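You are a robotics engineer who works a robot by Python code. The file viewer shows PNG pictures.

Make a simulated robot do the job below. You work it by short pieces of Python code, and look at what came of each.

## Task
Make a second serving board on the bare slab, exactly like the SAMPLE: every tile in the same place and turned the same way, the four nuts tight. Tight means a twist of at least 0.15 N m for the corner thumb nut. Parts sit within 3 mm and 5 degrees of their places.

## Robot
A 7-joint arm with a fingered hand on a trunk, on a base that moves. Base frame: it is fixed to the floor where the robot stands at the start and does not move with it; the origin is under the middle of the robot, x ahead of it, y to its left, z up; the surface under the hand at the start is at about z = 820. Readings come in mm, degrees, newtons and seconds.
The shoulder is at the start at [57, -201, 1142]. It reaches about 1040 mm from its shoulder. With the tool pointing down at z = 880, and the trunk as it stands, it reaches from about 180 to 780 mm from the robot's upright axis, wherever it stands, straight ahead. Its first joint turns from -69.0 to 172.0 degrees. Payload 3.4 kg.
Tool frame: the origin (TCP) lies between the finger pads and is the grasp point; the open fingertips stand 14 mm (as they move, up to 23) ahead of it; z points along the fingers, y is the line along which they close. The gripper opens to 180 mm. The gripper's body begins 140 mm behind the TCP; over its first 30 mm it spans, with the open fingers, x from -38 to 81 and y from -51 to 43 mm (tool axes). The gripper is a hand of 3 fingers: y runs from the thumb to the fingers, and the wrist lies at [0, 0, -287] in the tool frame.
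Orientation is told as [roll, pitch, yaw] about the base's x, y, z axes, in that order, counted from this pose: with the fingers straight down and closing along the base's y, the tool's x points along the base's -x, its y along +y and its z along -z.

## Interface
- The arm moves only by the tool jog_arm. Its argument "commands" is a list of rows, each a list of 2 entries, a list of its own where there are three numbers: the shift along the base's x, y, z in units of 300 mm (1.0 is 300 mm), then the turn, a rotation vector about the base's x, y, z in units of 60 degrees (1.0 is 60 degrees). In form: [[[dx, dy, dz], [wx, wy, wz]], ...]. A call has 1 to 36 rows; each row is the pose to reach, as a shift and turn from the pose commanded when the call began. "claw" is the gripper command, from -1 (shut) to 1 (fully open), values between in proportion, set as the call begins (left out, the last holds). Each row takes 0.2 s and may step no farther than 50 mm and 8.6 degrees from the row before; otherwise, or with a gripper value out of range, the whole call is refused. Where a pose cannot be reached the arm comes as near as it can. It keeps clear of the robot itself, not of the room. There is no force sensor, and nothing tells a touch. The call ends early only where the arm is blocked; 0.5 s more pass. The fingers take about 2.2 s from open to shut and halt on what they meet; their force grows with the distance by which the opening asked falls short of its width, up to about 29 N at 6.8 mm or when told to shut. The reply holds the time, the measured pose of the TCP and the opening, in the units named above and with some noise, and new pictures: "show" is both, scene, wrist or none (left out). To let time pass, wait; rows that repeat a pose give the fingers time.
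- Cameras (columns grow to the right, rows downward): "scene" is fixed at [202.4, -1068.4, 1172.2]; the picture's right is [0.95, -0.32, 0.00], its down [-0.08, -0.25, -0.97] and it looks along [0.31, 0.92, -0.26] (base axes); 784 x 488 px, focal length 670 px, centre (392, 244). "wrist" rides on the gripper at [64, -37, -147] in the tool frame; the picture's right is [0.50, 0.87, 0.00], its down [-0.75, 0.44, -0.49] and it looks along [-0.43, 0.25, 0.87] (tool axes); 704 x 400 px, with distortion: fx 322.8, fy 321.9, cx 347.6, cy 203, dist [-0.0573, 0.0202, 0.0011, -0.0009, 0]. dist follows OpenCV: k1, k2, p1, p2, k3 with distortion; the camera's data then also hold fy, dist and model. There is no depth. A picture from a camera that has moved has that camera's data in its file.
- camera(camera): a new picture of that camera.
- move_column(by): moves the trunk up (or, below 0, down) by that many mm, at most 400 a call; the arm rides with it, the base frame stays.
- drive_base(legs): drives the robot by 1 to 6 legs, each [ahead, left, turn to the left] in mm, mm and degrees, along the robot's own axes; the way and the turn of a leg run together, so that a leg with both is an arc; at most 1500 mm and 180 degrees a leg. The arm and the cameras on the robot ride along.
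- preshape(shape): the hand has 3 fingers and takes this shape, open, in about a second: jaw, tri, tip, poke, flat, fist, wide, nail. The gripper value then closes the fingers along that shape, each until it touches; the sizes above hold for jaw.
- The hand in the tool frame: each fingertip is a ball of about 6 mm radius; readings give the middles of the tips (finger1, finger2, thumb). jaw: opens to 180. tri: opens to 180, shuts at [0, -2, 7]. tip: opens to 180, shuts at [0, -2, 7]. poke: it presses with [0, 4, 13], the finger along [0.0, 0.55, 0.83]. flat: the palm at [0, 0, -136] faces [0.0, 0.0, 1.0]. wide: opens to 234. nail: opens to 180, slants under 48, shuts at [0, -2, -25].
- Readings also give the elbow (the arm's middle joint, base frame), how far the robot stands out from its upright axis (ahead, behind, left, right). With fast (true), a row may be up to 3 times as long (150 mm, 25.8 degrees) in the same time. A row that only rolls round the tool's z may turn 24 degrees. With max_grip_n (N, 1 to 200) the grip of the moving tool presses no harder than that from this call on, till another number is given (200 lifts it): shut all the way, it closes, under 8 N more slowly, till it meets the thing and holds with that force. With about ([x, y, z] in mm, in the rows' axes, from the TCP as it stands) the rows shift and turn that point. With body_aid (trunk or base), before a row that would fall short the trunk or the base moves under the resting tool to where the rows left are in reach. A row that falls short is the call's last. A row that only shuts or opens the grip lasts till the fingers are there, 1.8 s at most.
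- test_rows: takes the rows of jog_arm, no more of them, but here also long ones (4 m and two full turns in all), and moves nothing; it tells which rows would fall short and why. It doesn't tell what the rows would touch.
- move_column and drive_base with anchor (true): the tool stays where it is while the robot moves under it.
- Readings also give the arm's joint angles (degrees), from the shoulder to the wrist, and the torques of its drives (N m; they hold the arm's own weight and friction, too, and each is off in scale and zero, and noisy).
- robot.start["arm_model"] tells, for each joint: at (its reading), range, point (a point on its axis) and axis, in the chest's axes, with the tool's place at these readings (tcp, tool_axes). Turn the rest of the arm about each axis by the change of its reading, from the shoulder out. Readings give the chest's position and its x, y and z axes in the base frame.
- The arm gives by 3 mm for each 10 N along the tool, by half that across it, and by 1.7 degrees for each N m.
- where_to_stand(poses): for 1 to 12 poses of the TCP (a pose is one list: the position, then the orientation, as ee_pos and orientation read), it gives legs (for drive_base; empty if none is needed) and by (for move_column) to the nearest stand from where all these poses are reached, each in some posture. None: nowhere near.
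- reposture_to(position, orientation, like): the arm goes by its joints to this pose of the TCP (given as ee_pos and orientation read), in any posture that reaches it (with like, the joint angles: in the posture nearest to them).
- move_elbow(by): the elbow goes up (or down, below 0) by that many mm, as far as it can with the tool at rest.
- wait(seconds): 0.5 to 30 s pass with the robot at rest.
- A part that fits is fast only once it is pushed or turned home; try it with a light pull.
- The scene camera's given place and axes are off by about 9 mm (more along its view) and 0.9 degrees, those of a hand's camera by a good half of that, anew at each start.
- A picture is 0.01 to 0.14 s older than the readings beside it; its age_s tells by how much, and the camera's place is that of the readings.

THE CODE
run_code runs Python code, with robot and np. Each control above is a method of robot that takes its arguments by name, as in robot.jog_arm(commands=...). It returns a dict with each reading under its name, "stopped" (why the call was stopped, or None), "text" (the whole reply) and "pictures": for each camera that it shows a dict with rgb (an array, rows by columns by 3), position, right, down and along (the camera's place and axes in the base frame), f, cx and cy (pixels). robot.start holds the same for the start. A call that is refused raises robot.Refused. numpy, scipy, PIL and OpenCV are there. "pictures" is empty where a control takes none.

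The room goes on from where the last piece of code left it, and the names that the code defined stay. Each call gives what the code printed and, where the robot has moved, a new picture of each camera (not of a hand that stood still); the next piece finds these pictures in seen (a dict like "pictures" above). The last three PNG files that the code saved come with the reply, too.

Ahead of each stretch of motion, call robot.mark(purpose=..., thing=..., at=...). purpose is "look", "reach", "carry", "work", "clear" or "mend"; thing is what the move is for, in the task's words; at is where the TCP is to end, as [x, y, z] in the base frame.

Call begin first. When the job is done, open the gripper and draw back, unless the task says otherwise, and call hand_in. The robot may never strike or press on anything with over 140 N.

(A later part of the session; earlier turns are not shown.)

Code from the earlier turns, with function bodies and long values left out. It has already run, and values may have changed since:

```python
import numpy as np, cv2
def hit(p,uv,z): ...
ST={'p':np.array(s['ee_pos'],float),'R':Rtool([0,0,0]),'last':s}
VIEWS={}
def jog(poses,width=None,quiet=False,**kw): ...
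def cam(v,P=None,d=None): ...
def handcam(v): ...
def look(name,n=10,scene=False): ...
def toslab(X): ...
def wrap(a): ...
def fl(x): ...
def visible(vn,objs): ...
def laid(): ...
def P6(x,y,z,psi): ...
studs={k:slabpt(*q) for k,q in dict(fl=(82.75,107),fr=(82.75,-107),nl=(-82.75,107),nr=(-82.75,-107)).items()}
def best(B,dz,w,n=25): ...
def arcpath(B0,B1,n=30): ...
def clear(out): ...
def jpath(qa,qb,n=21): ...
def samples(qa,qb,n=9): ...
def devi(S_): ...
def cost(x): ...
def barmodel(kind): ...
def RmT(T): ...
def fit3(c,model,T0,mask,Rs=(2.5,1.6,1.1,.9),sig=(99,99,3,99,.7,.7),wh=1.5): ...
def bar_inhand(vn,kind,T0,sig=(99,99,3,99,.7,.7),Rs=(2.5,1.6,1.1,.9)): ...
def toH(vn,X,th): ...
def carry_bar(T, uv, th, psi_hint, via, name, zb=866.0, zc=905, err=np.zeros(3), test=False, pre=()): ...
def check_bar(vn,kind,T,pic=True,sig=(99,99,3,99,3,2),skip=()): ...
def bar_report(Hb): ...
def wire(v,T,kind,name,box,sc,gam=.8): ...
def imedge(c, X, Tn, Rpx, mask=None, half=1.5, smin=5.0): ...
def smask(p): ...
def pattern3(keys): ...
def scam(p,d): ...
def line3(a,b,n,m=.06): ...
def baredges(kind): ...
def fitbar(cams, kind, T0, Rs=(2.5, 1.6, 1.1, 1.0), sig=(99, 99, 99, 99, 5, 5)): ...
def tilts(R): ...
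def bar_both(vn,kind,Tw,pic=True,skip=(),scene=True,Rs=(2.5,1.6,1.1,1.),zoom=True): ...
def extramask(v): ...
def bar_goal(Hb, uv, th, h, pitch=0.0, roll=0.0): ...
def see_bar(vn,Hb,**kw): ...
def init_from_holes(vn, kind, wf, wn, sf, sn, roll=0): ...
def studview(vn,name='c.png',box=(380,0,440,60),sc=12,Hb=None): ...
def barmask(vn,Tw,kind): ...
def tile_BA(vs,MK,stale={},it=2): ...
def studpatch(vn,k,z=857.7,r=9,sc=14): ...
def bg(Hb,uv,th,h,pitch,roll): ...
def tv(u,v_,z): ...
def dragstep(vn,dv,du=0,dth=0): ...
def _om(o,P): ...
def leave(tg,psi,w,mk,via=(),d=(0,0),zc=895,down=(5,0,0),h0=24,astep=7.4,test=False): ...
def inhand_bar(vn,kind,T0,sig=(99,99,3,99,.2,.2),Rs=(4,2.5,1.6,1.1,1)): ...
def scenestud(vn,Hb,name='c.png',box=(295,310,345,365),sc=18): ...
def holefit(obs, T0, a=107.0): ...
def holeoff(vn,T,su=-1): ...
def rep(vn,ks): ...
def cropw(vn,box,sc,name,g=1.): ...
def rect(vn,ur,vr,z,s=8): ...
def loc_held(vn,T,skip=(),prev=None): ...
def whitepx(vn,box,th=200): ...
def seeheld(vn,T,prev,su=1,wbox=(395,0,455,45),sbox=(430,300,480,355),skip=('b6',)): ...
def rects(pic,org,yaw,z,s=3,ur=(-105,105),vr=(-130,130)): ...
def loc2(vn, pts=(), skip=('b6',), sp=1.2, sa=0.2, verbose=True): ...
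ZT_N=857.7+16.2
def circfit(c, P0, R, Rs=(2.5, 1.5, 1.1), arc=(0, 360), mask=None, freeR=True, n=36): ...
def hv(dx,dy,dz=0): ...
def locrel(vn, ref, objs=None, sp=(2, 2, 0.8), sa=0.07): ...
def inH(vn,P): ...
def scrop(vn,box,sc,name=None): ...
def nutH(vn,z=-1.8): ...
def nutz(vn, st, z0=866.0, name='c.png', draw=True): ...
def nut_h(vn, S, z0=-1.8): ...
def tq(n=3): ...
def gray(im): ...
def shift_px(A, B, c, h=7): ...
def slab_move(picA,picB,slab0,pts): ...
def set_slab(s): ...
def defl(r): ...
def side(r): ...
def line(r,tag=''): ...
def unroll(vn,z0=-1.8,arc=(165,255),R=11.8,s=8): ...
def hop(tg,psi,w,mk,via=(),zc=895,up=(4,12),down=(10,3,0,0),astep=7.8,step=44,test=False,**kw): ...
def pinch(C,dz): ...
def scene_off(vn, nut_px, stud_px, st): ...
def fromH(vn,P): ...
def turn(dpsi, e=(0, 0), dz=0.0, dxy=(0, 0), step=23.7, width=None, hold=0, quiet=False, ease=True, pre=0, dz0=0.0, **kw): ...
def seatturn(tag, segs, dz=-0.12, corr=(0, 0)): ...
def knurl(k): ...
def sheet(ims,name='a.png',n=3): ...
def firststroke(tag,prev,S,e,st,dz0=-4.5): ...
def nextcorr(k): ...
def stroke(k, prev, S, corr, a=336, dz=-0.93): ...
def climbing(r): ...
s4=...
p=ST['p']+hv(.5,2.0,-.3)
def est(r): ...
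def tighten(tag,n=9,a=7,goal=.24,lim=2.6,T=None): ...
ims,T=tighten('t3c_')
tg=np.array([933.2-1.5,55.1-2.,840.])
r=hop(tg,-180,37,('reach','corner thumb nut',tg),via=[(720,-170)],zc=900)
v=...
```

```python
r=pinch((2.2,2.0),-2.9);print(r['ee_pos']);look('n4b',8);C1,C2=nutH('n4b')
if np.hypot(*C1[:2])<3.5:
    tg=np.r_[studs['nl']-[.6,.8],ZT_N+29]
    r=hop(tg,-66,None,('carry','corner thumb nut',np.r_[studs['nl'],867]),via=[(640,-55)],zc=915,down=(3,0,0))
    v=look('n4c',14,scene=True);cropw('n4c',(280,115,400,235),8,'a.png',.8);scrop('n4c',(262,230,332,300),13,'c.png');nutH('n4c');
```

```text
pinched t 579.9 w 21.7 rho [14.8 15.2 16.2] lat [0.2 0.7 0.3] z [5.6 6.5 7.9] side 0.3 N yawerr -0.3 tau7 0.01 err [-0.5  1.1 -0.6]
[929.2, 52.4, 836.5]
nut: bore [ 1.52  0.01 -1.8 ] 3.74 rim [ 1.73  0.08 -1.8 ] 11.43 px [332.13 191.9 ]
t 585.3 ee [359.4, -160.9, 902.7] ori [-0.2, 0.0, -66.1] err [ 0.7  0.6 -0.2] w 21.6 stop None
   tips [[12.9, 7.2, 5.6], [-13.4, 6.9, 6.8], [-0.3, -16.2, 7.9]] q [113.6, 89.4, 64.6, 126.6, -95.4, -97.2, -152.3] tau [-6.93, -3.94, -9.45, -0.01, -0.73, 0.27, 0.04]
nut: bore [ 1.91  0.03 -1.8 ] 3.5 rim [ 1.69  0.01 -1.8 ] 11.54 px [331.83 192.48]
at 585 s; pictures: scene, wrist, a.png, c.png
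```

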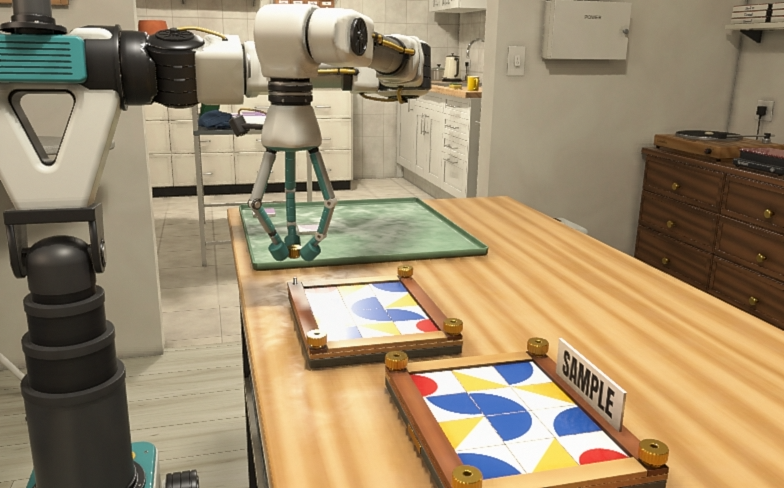

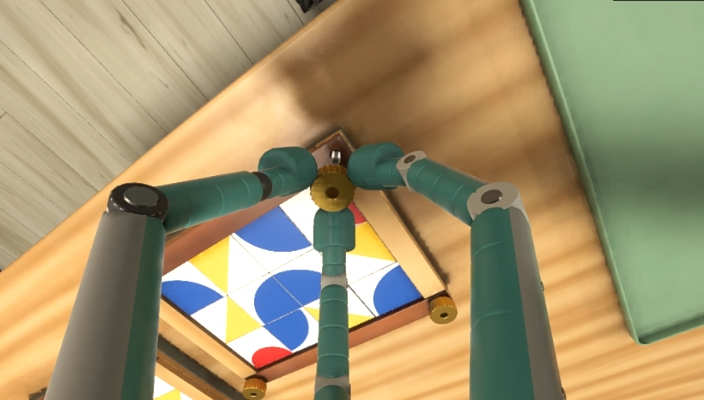

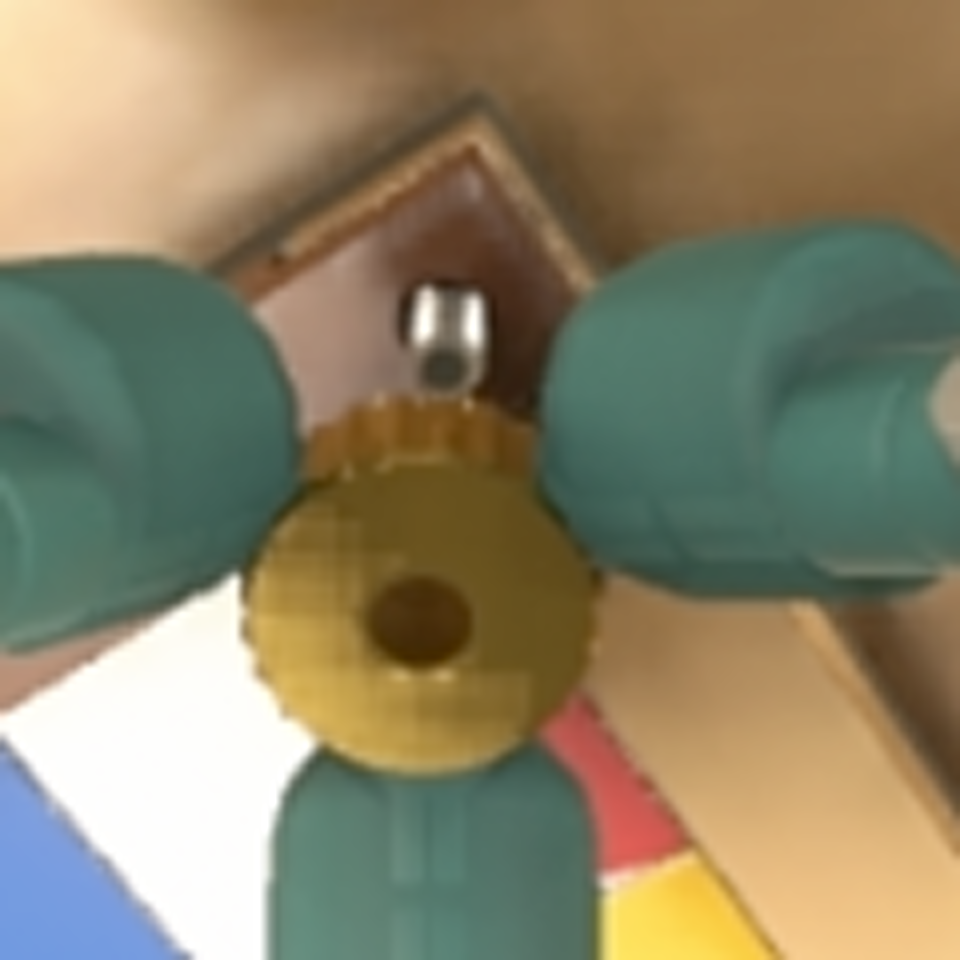

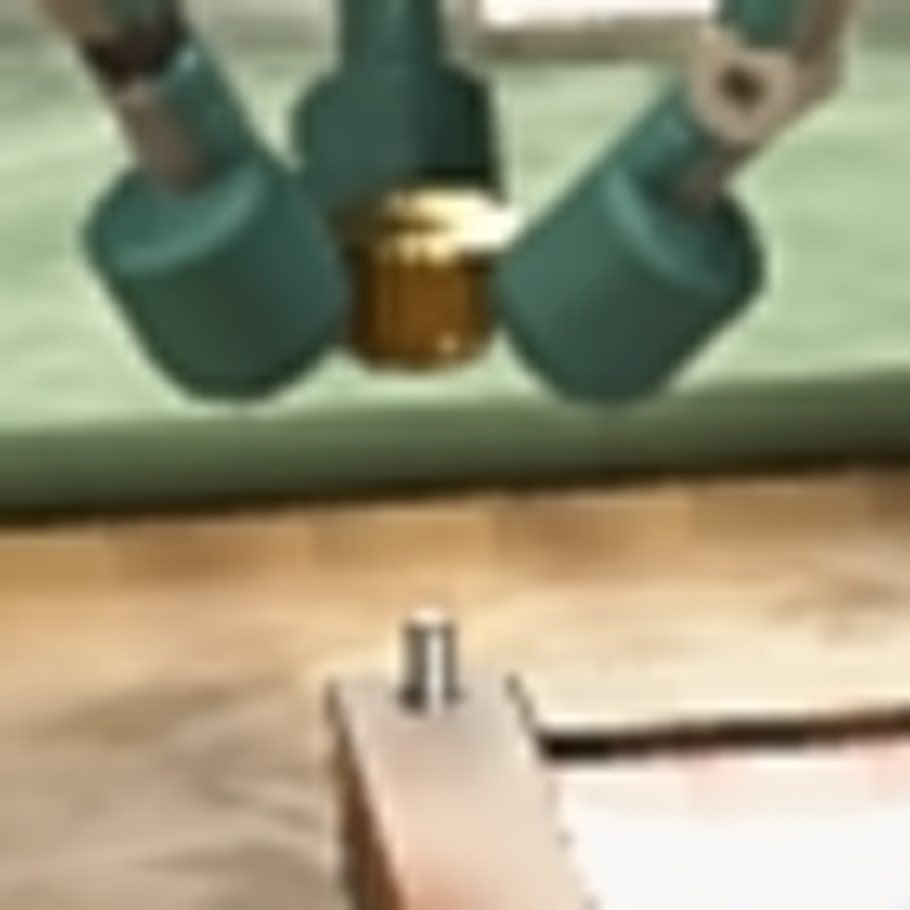

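```python
o=scene_off('n4c',(262+420/13-.5,230+225/13-.5),(262+428/13-.5,230+617/13-.5),'nl')
v=VIEWS['n4c'];v['d']=np.zeros(6);F=loc2('n4c',skip=(),sa=.15,sp=1.5);c=cam(v);px=np.array([[334.9,160.75]])
S=hit(c,px,857.7)[0];print('by ray',toslab(S).round(2),inH('n4c',S).round(2),'model',inH('n4c',np.r_[studs['nl'],857.7]).round(2))
hc=handcam(v);print([hit(hc,px,z)[0].round(2).tolist() for z in(-43,-45,-47)])
q=hit(hc,px,-44.8)[0];nut=np.array([1.55,-.12]);d=q[:2]-nut;print('offset',d.round(2))
Snl=fromH('n4c',q);p=ST['p'].copy();R=ST['R'];d=hv(*(d*.8))
r=jog([(p+d*.5+[0,0,-8],R),(p+d+[0,0,-18],R),(p+d+[0,0,-26],R),(p+d+[0,0,-26],R)])
v=look('n4d',14,scene=True);locrel('n4d','n4c');print('stud in hand',inH('n4d',Snl).round(2));nutH('n4d',-1.2);scrop('n4d',(270,245,320,295),18,'c.png');
```

```text
scene: nut is 0.20 to the right of the stud, its top 45.39 above the tip; right in H = [0.56 0.83] stud vs model -0.17 -0.05
n4c d [-0.95  0.78 -1.17 -0.09 -0.09 -0.16] tcp-cmd [-0.38  1.23 -1.26] ori [ -0.14  -0.08 -66.28] {'b2': 13, 'b6': 32, 'b1': 14, 'y2': 36, 'y4': 16, 'y1': 12, 'b5': 27, 'r1': 32, 'y3': 28, 'b3': 31, 'b4': 25} cost 166.3
by ray [-83.28 106.69] [  0.77   0.21 -43.95] model [  0.73   0.83 -43.94]
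[[0.42, 0.05, -43.0], [1.15, 0.4, -45.0], [1.87, 0.75, -47.0]]
offset [-0.47  0.48]
t 586.3 ee [360.8, -159.6, 877.6] ori [-0.2, 0.1, -66.2] err [1.9 1.4 0.7] w 21.6 stop None
   tips [[12.9, 7.2, 5.6], [-13.4, 6.9, 6.8], [-0.3, -16.2, 7.9]] q [115.8, 88.3, 67.0, 127.3, -93.0, -93.3, -151.6] tau [-6.73, -4.97, -9.65, 1.08, -0.55, 0.26, 0.11]
n4d d [ 0.    1.47 -0.81 -0.12 -0.1  -0.15] tcp-cmd [ 1.8   2.83 -0.16] {'b2': 15, 'b6': 32, 'b1': 14, 'y2': 36, 'y4': 18, 'y1': 14, 'b5': 28, 'r1': 32, 'y3': 21, 'b3': 30, 'b4': 18} cost 225.5
stud in hand [  2.08  -2.72 -19.9 ]
nut: bore [ 1.62 -0.19 -1.2 ] 3.55 rim [ 1.68 -0.02 -1.2 ] 11.27 px [331.68 192.39]
at 586 s; pictures: scene, wrist, c.png
```

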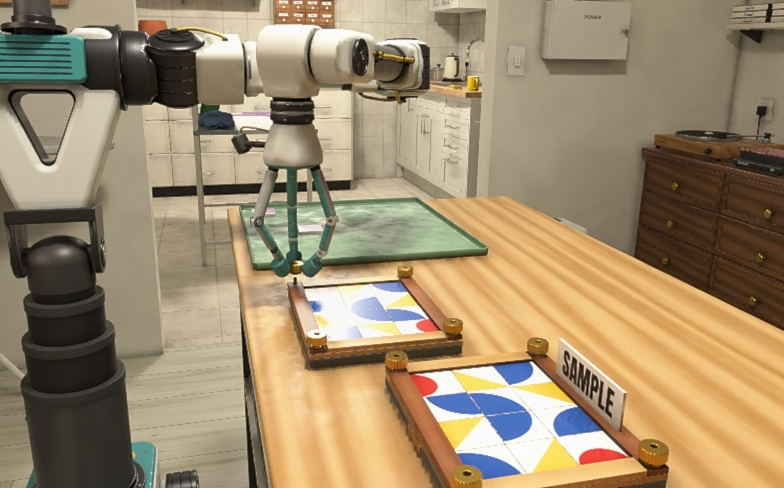

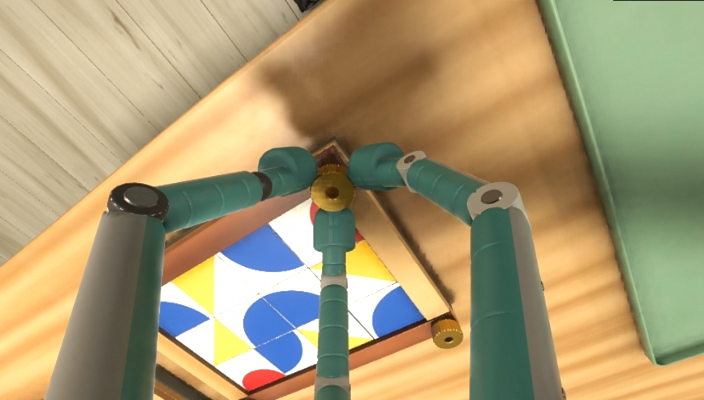

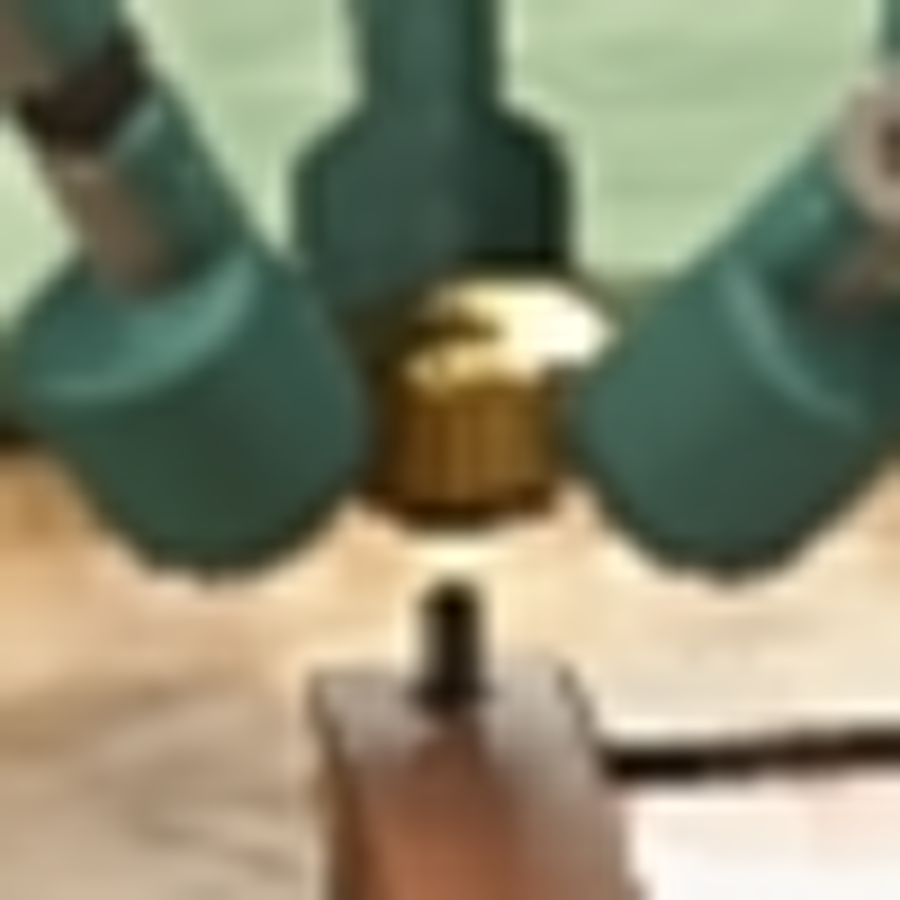

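```python
p=ST['p'].copy();R=ST['R'];d=hv(.5,-1.8)
r=jog([(p+d+[0,0,-1.5],R),(p+d+[0,0,-3.2],R),(p+d+[0,0,-3.2],R)])
v=look('n4e',14,scene=True);locrel('n4e','n4d');print('stud in hand',inH('n4e',Snl).round(2));nutH('n4e',-1.2);scrop('n4e',(270,245,320,295),18,'c.png');
```

```text
t 587.2 ee [357.5, -160.8, 874.6] ori [-0.2, 0.1, -66.1] err [0.1 1.4 0.9] w 21.6 stop None
   tips [[12.9, 7.2, 5.6], [-13.4, 6.9, 6.8], [-0.3, -16.2, 7.9]] q [116.0, 88.7, 67.2, 127.4, -92.6, -93.0, -152.1] tau [-6.31, -4.95, -9.78, 0.44, -0.64, 0.23, 0.03]
n4e d [ 0.46  1.82 -1.13 -0.11 -0.07 -0.17] tcp-cmd [ 0.58  3.16 -0.16] {'b2': 14, 'b6': 32, 'b1': 14, 'y2': 36, 'y4': 19, 'y1': 14, 'b5': 27, 'r1': 32, 'y3': 21, 'b3': 31, 'b4': 19} cost 249.8
stud in hand [  2.36   0.06 -16.7 ]
nut: bore [ 1.6  -0.08 -1.2 ] 3.46 rim [ 1.77 -0.   -1.2 ] 11.16 px [331.89 192.47]
at 587 s; pictures: scene, wrist, c.png
```

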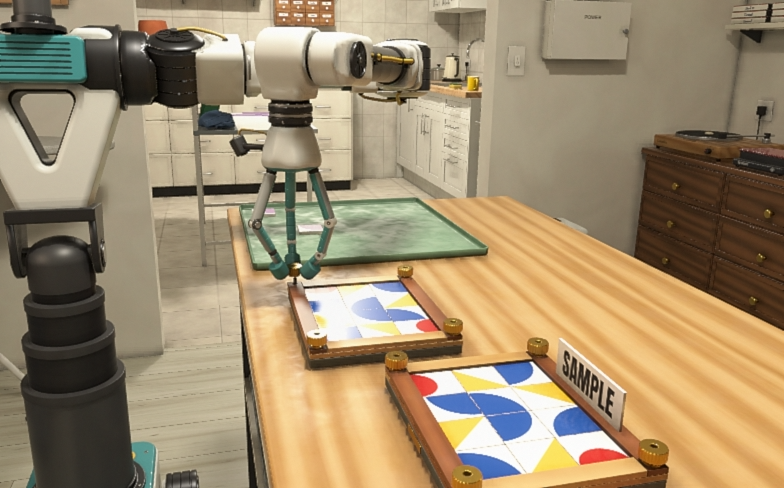

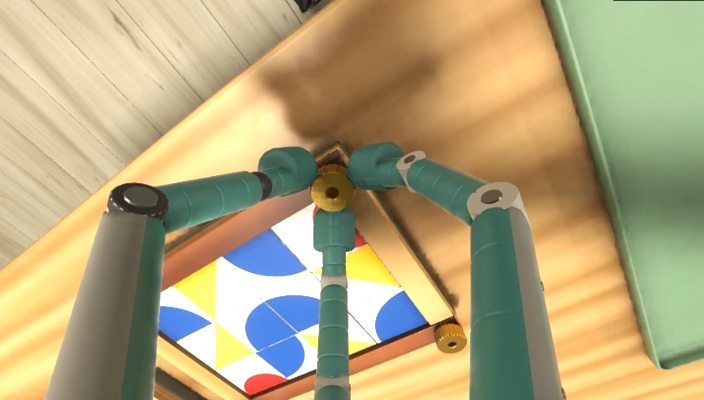

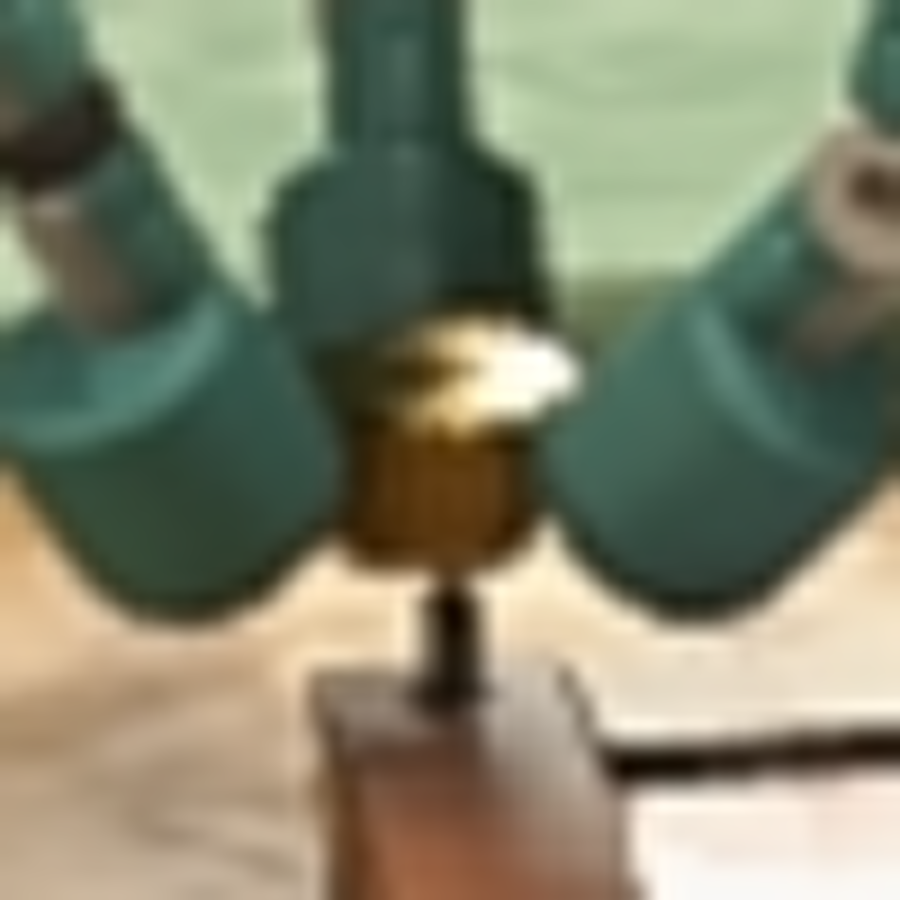

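```python
p=ST['p'].copy();R=ST['R'];d=hv(.55,.1)
r=jog([(p+d+[0,0,-1],R),(p+d+[0,0,-3],R),(p+d+[0,0,-4.8],R),(p+d+[0,0,-4.8],R)])
v=look('n4f',14,scene=True);locrel('n4f','n4e');print('stud in hand',inH('n4f',Snl).round(2));nutH('n4f',-1.2);nutz('n4f','nl');
sheet([cropw(k,(295,145,375,225),8,None,.8) for k in('n4e','n4f')],n=2)
```

```text
t 588.0 ee [358.9, -160.9, 870.7] ori [-0.1, 0.1, -66.1] err [1.2 1.7 1.8] w 21.7 stop None
   tips [[12.9, 7.2, 5.6], [-13.4, 6.9, 6.8], [-0.3, -16.2, 7.9]] q [116.3, 88.9, 67.6, 127.3, -92.2, -92.6, -152.1] tau [-6.11, -3.35, -9.08, 0.97, -0.54, 0.47, 0.04]
n4f d [-0.76  1.14 -0.71 -0.11 -0.03 -0.12] tcp-cmd [0.11 2.69 1.15] {'b2': 13, 'b6': 32, 'b1': 14, 'y2': 36, 'y4': 18, 'y1': 13, 'b5': 27, 'r1': 31, 'y3': 21, 'b3': 27, 'b4': 19} cost 266.5
stud in hand [  1.58   0.56 -13.21]
nut: bore [ 1.79 -0.01 -1.2 ] 3.5 rim [ 1.98  0.15 -1.2 ] 11.2 px [331.83 192.8 ]
at 588 s; pictures: scene, wrist, c.png, a.png
```

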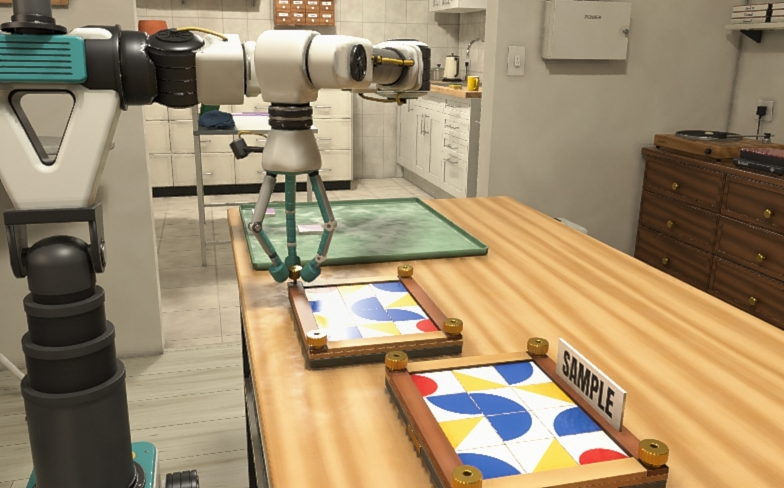

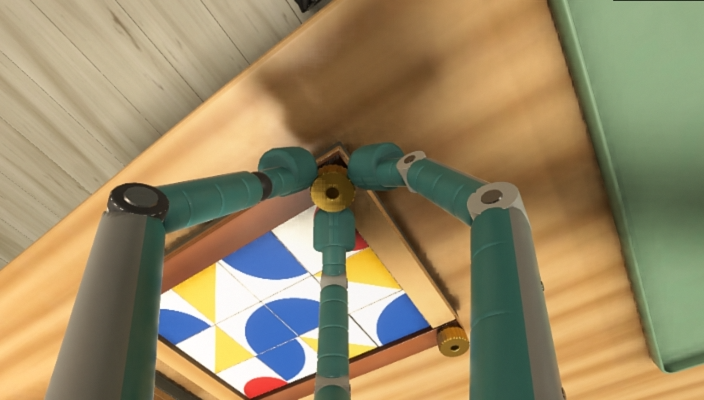

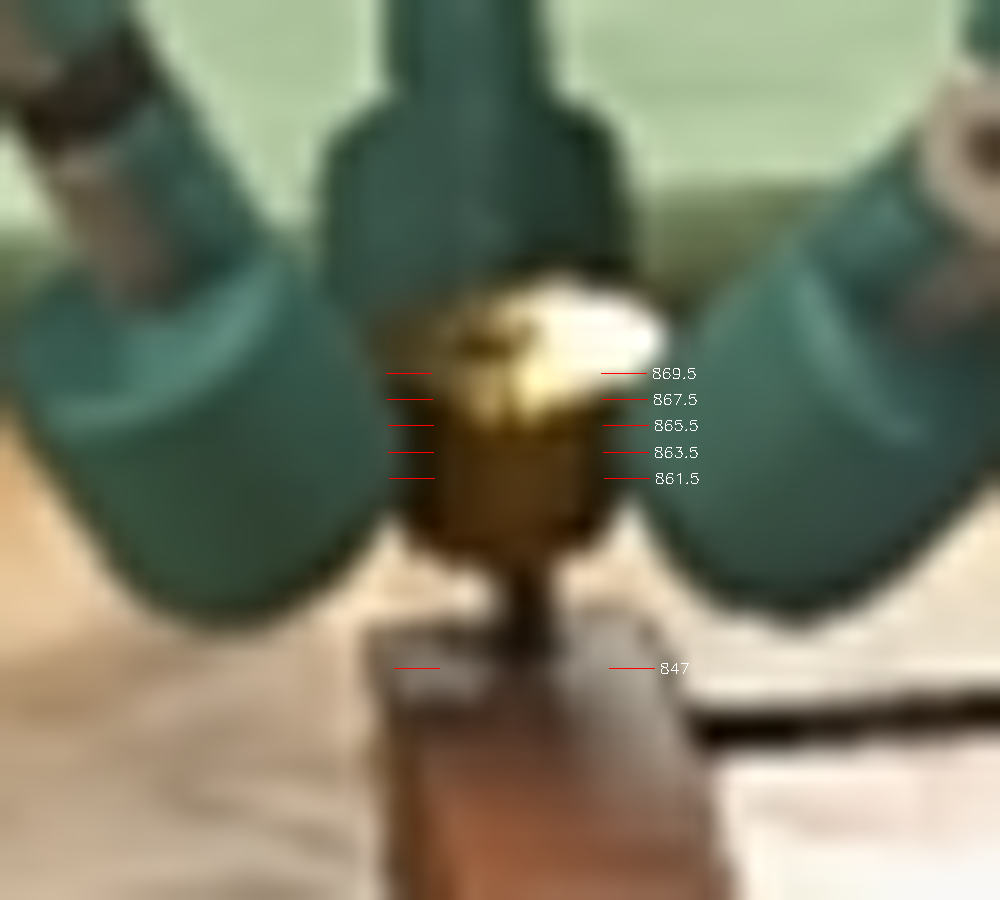

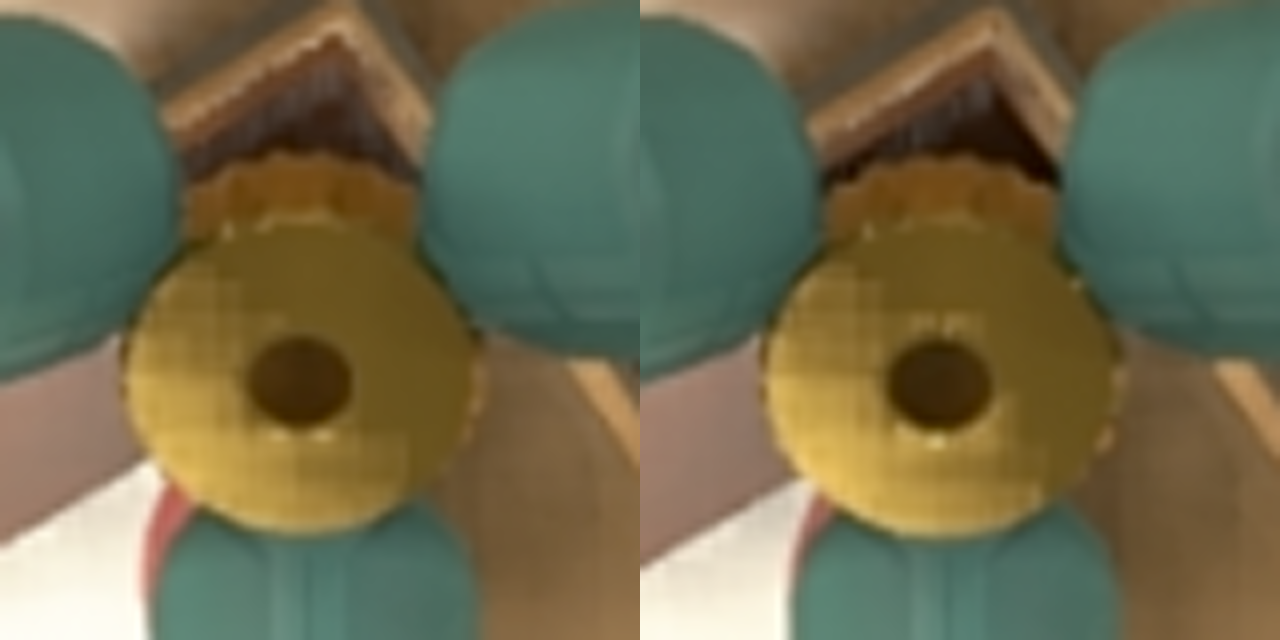

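```python
robot.mark(purpose='work',thing='corner thumb nut',at=fl(np.r_[studs['nl'],863.4]))
r=turn(-120,(1.2,-.2),-1.2,step=20)
v=look('n4g',14,scene=True);v['d']=np.zeros(6);nutH('n4g',-1.2);nutz('n4g','nl');
sheet([cropw(k,(295,145,375,225),8,None,.8) for k in('n4f','n4g')],n=2)
```

```text
turn -120 t 590.1 w 21.1 rho [14.8 15.1 16.2] lat [ 0.2 -0.7  0.3] z [5.6 6.8 7.9] side 0.4 N yawerr 0.2 tau7 0.06 err [0.4 0.8 0.9]
      j7 -32.3 tau [-7.47, -4.83, -9.76, 0.82, -0.62, 0.13, 0.06]
nut: bore [ 1.79 -0.5  -1.2 ] 3.42 rim [ 1.71 -0.32 -1.2 ] 11.32 px [331.  192.4]
at 590 s; pictures: scene, wrist, c.png, a.png
```

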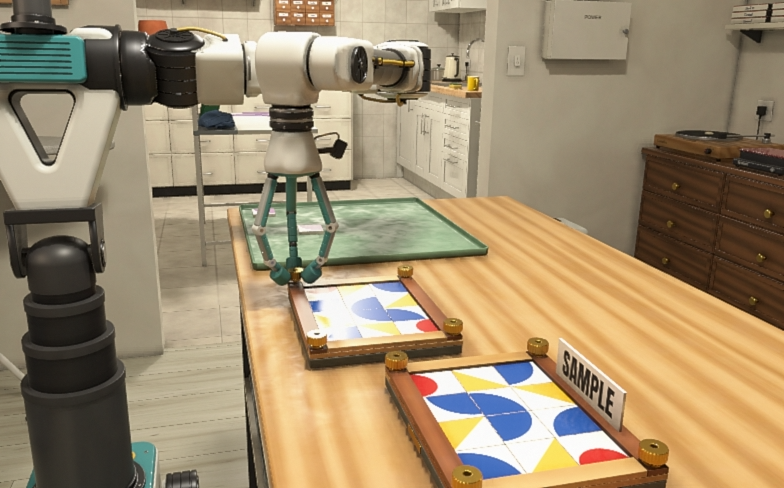

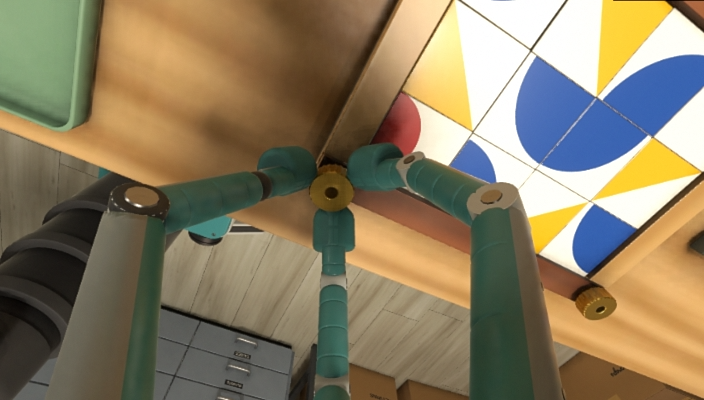

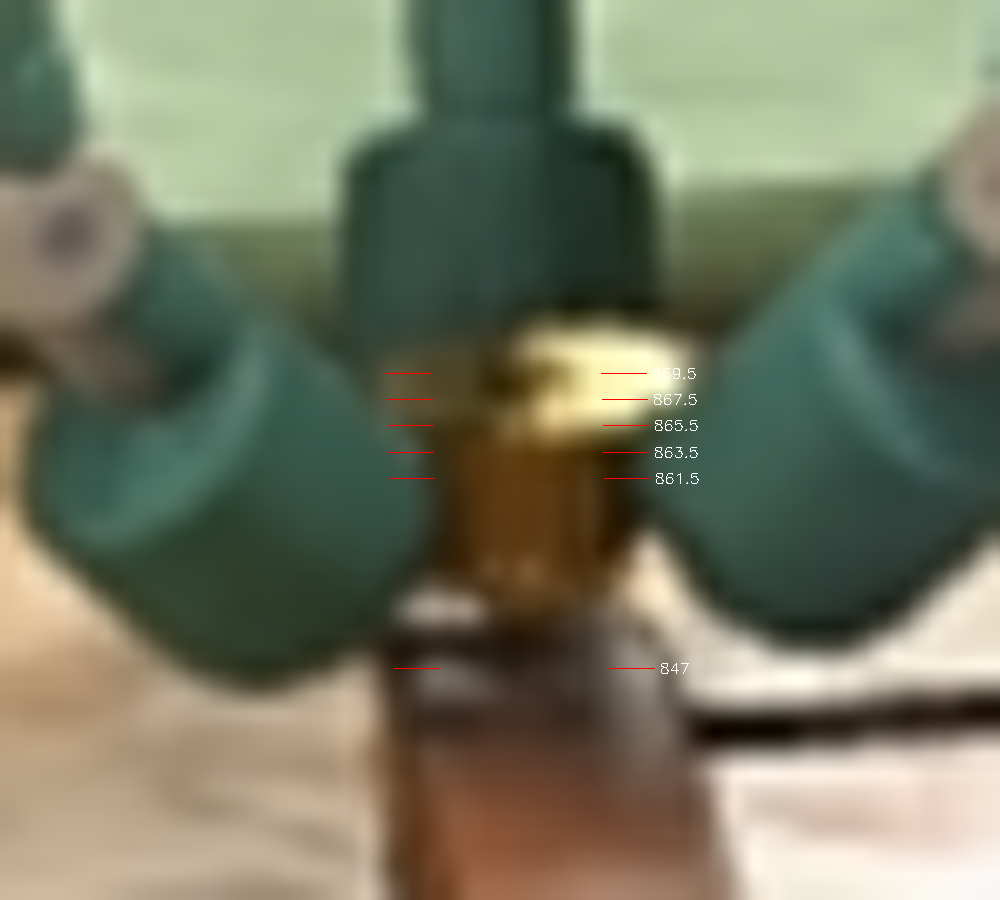

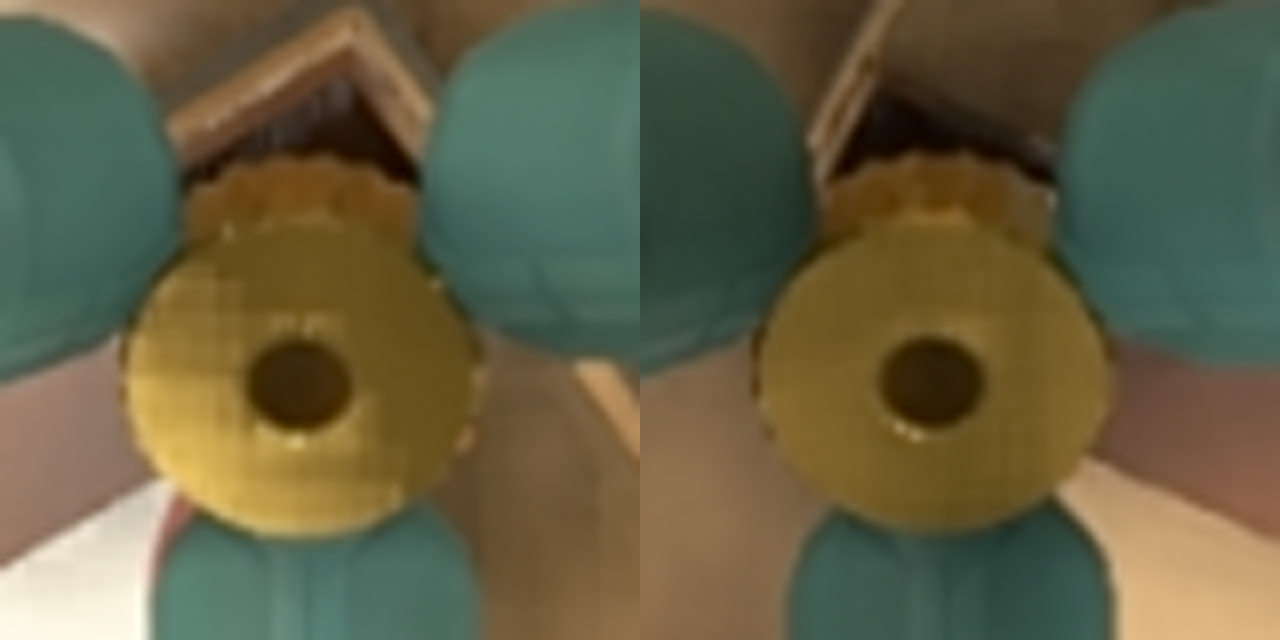

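```python
VIEWS['n4f']['d']=VIEWS['n4f']['d'].copy()
o=firststroke('n4h','n4f',Snl,(1.2,-.4),'nl',dz0=-2.9);ims=[nutz('n4h','nl',name=None)[200:750,330:730]];prev='n4h'
if o:
  for k in('n4i','n4j'):
    o=stroke(k,prev,Snl,nextcorr(prev),dz=-.75)
    if o is None: break
    prev=k;ims.append(nutz(k,'nl',name=None)[200:750,330:730])
sheet(ims,'c.png',n=3);print(ST['p'])
```

```text
turn -200 t 592.7 w 22.2 rho [16.  15.2 15.8] lat [1.1 0.9 0.5] z [7.1 7.  6. ] side 1.6 N yawerr 0.1 tau7 0.10 err [2.8 0.6 0.1]
      j7 168.0 tau [-7.71, -4.22, -10.36, 1.07, -0.76, 0.69, 0.1]
nut: bore [ 1.3   0.53 -1.8 ] 3.44 rim [ 0.78  0.45 -1.8 ] 11.9 px [333.22 192.01]
turn +336 t 597.4 w 32.6 rho [22.3 22.1 22.8] lat [ 0.4 -0.2 -0.5] z [7.6 6.7 7.3] side 0.3 N yawerr -0.1 tau7 -0.03 err [0.2 0.9 2. ]
      j7 -168.0 tau [-7.3, -5.05, -9.97, 0.92, -0.68, 0.3, -0.03]
n4h d [ 0.09  1.08 -2.71 -0.07  0.02 -0.26] tcp-cmd [ 0.33  1.94 -1.  ] {'b2': 22, 'b6': 18, 'b1': 14, 'y2': 17, 'y4': 19, 'y1': 28, 'b5': 30, 'r1': 29, 'y3': 15, 'b3': 25, 'r2': 10} cost 254.8
nut: bore [ 1.22  1.84 -1.8 ] 3.4 rim [ 1.37  1.81 -1.8 ] 11.47 px [335.49 192.97]
   nut top z 864.75, miss 0.43
   nut top in hand [-0.    0.75  1.2 ]
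nut: bore [ 1.22  1.84 -1.8 ] 3.4 rim [ 1.37  1.81 -1.8 ] 11.47 px [335.49 192.97]
turn -336 t 602.5 w 21.7 rho [15.3 14.8 15.2] lat [ 0.4  1.  -0.1] z [6.6 5.8 6.1] side 1.7 N yawerr -0.1 tau7 0.01 err [ 0.5  0.9 -1.2]
      j7 168.5 tau [-8.5, -4.4, -10.77, 0.86, -0.61, 0.72, 0.01]
n4i d [ 0.04  2.18 -1.2  -0.12 -0.02 -0.38] tcp-cmd [-0.19  0.85 -1.01] {'b2': 22, 'b6': 18, 'b1': 14, 'y2': 14, 'y4': 19, 'y1': 28, 'b5': 30, 'r1': 29, 'y3': 14, 'b3': 27, 'r2': 10} cost 280.1
nut: bore [ 0.12  1.7  -1.8 ] 3.44 rim [ 0.29  1.76 -1.8 ] 11.37 px [336.25 191.24]
   nut top z 863.88, miss 0.44
   nut top in hand [-1.    0.63  1.08]
nut: bore [ 0.12  1.7  -1.8 ] 3.44 rim [ 0.29  1.76 -1.8 ] 11.37 px [336.25 191.24]
turn -336 t 612.4 w 22.3 rho [15.8 12.  14.7] lat [-0.4  0.6  0.2] z [7.1 5.9 6. ] side 0.1 N yawerr 0.0 tau7 0.07 err [0.7 1.8 0.1]
      j7 168.4 tau [-8.21, -3.49, -10.23, 0.51, -0.66, 0.22, 0.07]
n4j d [ 0.34  1.9  -0.75 -0.19 -0.05 -0.38] tcp-cmd [-0.25  1.12 -0.52] {'b2': 22, 'b6': 18, 'b1': 14, 'y2': 15, 'y4': 19, 'y1': 28, 'b5': 30, 'r1': 29, 'y3': 14, 'b3': 28, 'r2': 10} cost 274.4
nut: bore [ 0.37  0.31 -1.8 ] 3.42 rim [ 0.37  0.22 -1.8 ] 11.45 px [333.7  190.45]
   nut top z 863.00, miss 0.46
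   nut top in hand [-0.49 -0.61  0.48]
[ 360.01839558 -162.31943254  863.05      ]
at 617 s; pictures: scene, wrist, c.png
```

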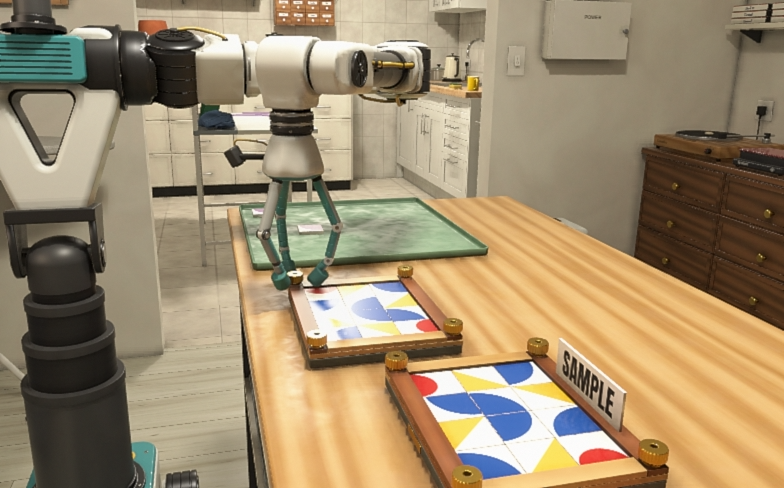

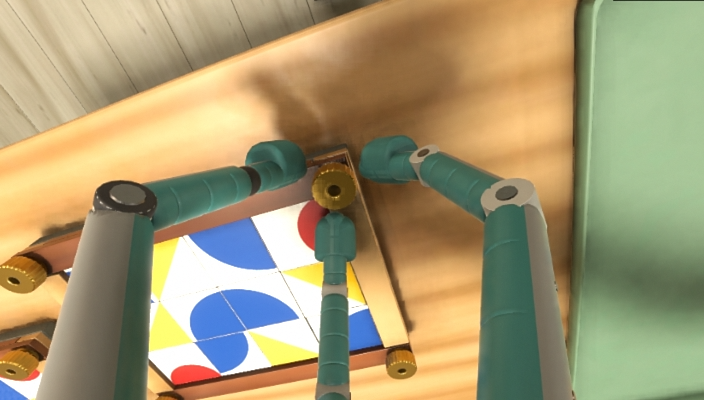

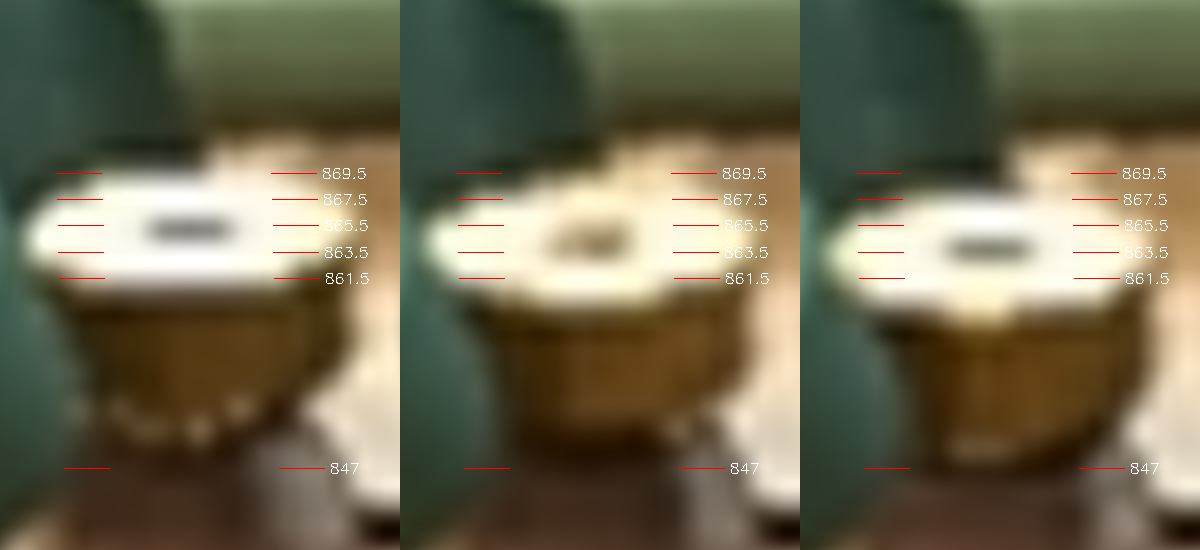

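```python
def seatturn(tag,segs,dz=0.,corr=(0,0),e=(-.3,1.1),F=7):
    # clockwise in parts, with a gentle grip, till the nut resists
    if np.hypot(*corr)>.45: jog([(ST['p']+hv(*corr),ST['R'])],27,quiet=True)
    for i,a in enumerate(segs):
        kw=dict(width=17,max_grip_n=F,pre=2) if i==0 else {}
        r=turn(-a,e,dz*a/336,quiet=True,ease=False,step=21.1,**kw);line(r,'%s %d'%(tag,sum(segs[:i+1])))
        ye=wrap(r['orientation'][2]-ST['yaw']);sc=(r['joint torques'][6]-.04)/.06+ye/.15+defl(r)[1][:2].mean()/.5+(side(r)-1.5)/1.5
        if r['stopped'] or sc>5.5 or climbing(r): print('   seat felt, score %.1f'%sc);return True
    return False
ok=seatturn('n4',[189,63,42,42],dz=-.3,corr=(.2,-.8));print(ok,ST['last']['joint angles'][6])
look('n4kg',4,scene=True);nutH('n4kg');cropw('n4kg',(285,135,385,235),8,'a.png',.8);nutz('n4kg','nl');
```

```text
n4 189 t 621.3 w 22.2 rho [16.  16.1 14.3] lat [ 0.1  0.5 -0.1] z [6.8 6.8 6.5] side 2.3 N yawerr -0.1 tau7 0.12 err [-1.1 -0.1  0.6]
n4 252 t 622.6 w 21.9 rho [15.8 16.1 14. ] lat [-0.5  0.5 -0.2] z [6.9 6.8 5.4] side 3.6 N yawerr 0.3 tau7 0.02 err [-1.3  2.   0.8]
n4 294 t 623.6 w 21.1 rho [15.8 16.5 14.5] lat [-0.5 -0.  -0.1] z [6.9 5.7 6.7] side 3.7 N yawerr 0.2 tau7 -0.01 err [-1.3  2.1  1. ]
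n4 336 t 624.6 w 21.1 rho [16.3 15.5 14.5] lat [ 0.2 -0.8  0. ] z [7.1 5.9 7.3] side 4.8 N yawerr 0.1 tau7 -0.02 err [-1.5  0.3  0.1]
False 168.3
nut: bore [ 0.48  0.99 -1.8 ] 3.4 rim [-0.01  0.88 -1.8 ] 11.81 px [334.74 191.17]
at 625 s; pictures: scene, wrist, a.png, c.png
```

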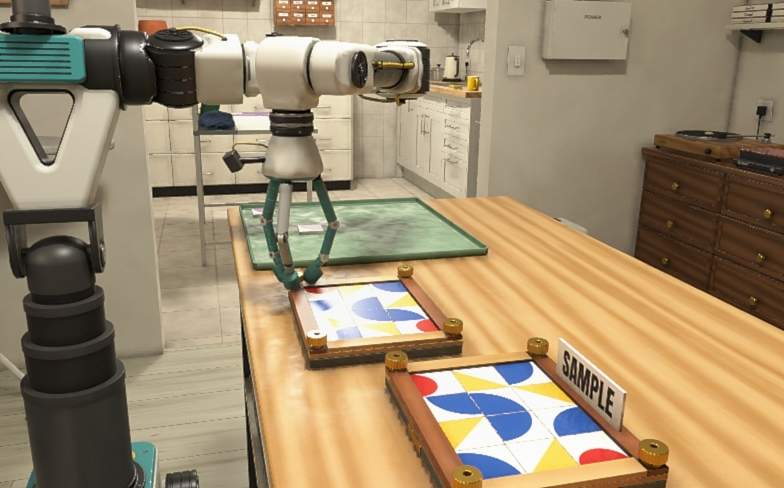

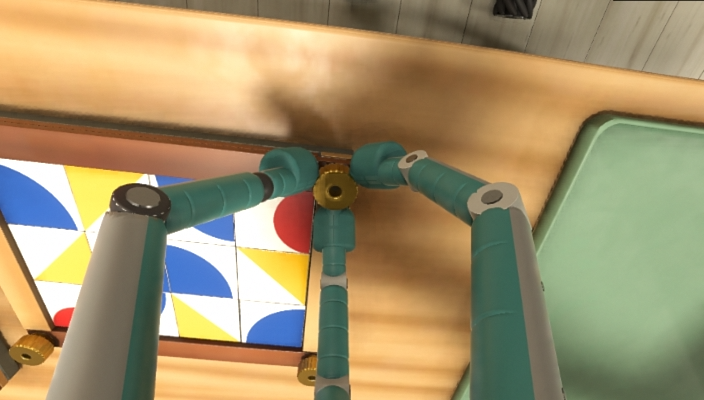

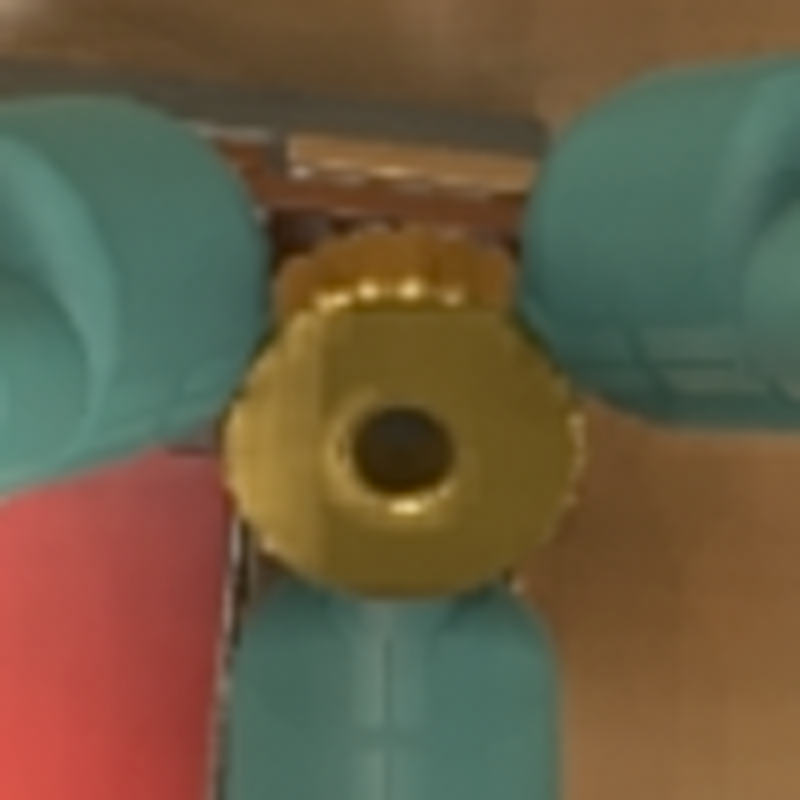

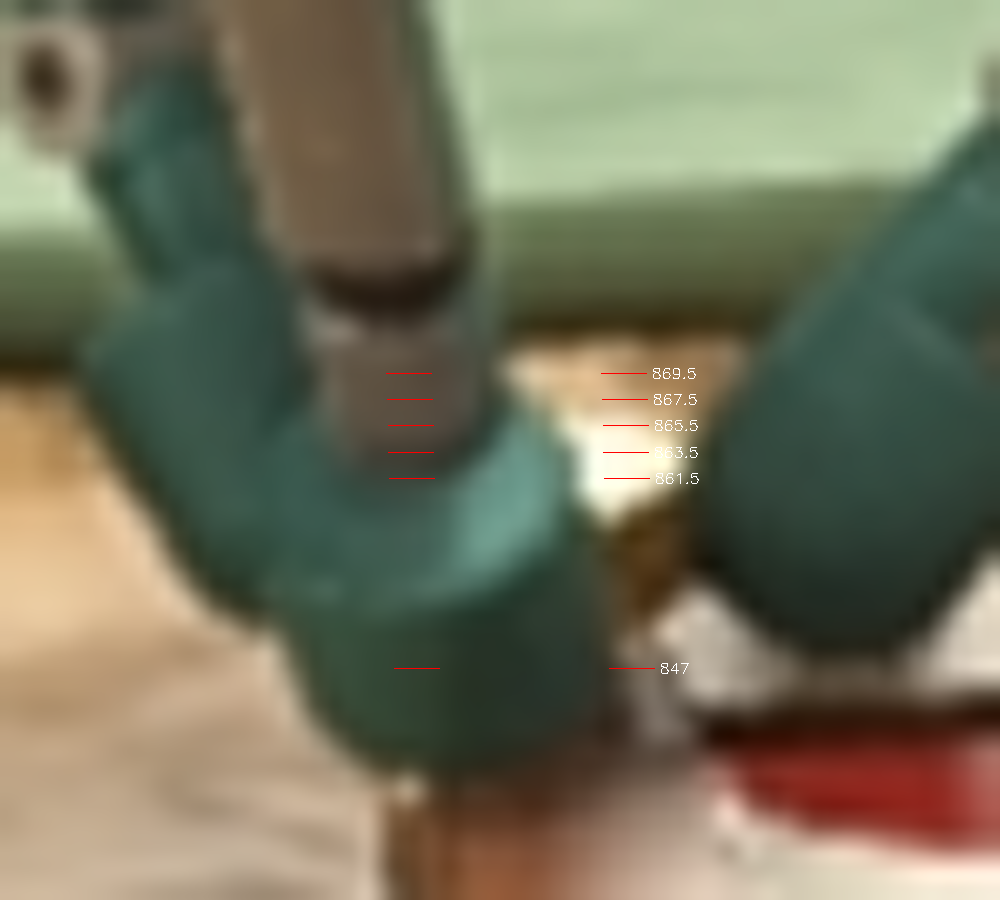

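```python
r=turn(336,(-.3,1.1),0,width=33,max_grip_n=200,pre=1,quiet=True)
k='n4k';look(k,14,scene=True);locrel(k,'n4j');z=nut_h(k,Snl);C1,C2=nutH(k,-.8)
c=np.array([C1[0]+.2,C1[1]-1.3]);corr=tuple(c*.7) if np.hypot(*c)>1.1 else (0,0);print(corr)
ok=seatturn('n4',[63,63,63,42,42],dz=-.3,corr=corr);print(ok,ST['last']['joint angles'][6])
look('n4lg',4,scene=True);nutH('n4lg',-.8);cropw('n4lg',(285,135,385,235),8,'a.png',.8);nutz('n4k','nl');
```

```text
n4k d [-0.07  1.75 -1.64 -0.12 -0.01 -0.33] tcp-cmd [ 0.73  1.51 -1.61] {'b2': 22, 'b6': 18, 'b1': 14, 'y2': 13, 'y4': 19, 'y1': 28, 'b5': 30, 'r1': 28, 'y3': 14, 'b3': 26, 'r2': 10} cost 246.6
nut: bore [-0.07  0.11 -1.8 ] 3.42 rim [-0.06  0.2  -1.8 ] 11.55 px [333.76 189.63]
   nut top z 861.78, miss 0.43
nut: bore [-0.53 -0.12 -0.8 ] 3.4 rim [-0.52 -0.03 -0.8 ] 11.47 px [333.76 189.63]
(np.float64(-0.2304608957698394), np.float64(-0.9926384826242032))
n4 63 t 632.2 w 21.7 rho [16.8 14.9 14.5] lat [ 0.8 -0.4 -0.6] z [7.3 7.4 7.1] side 1.4 N yawerr -0.1 tau7 0.01 err [-0.8 -1.   0.9]
n4 126 t 633.4 w 22.9 rho [16.4 15.4 15.2] lat [-0.6 -1.4  0. ] z [6.6 6.5 6.5] side 3.0 N yawerr -0.1 tau7 0.04 err [-0.5  1.  -0.2]
n4 189 t 634.7 w 21.5 rho [16.8 15.5 13.9] lat [-1.1  0.2  0.2] z [7.3 7.8 5.8] side 4.2 N yawerr -0.3 tau7 0.06 err [0.5 1.3 0.3]
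n4 231 t 635.7 w 20.2 rho [18.  16.1 14.5] lat [-0.6  1.9  0.1] z [7.  6.8 7. ] side 3.4 N yawerr -0.1 tau7 0.12 err [0.7 1.  0.5]
n4 273 t 636.7 w 20.2 rho [18.  14.8 14.5] lat [-0.6  2.   0.1] z [7.  7.2 7. ] side 1.5 N yawerr 0.3 tau7 0.03 err [0.3 0.9 0.2]
False 105.4
nut: bore [-0.73  1.73 -0.8 ] 3.32 rim [-1.09  1.4  -0.8 ] 11.71 px [337.08 190.88]
at 637 s; pictures: scene, wrist, a.png, c.png
```

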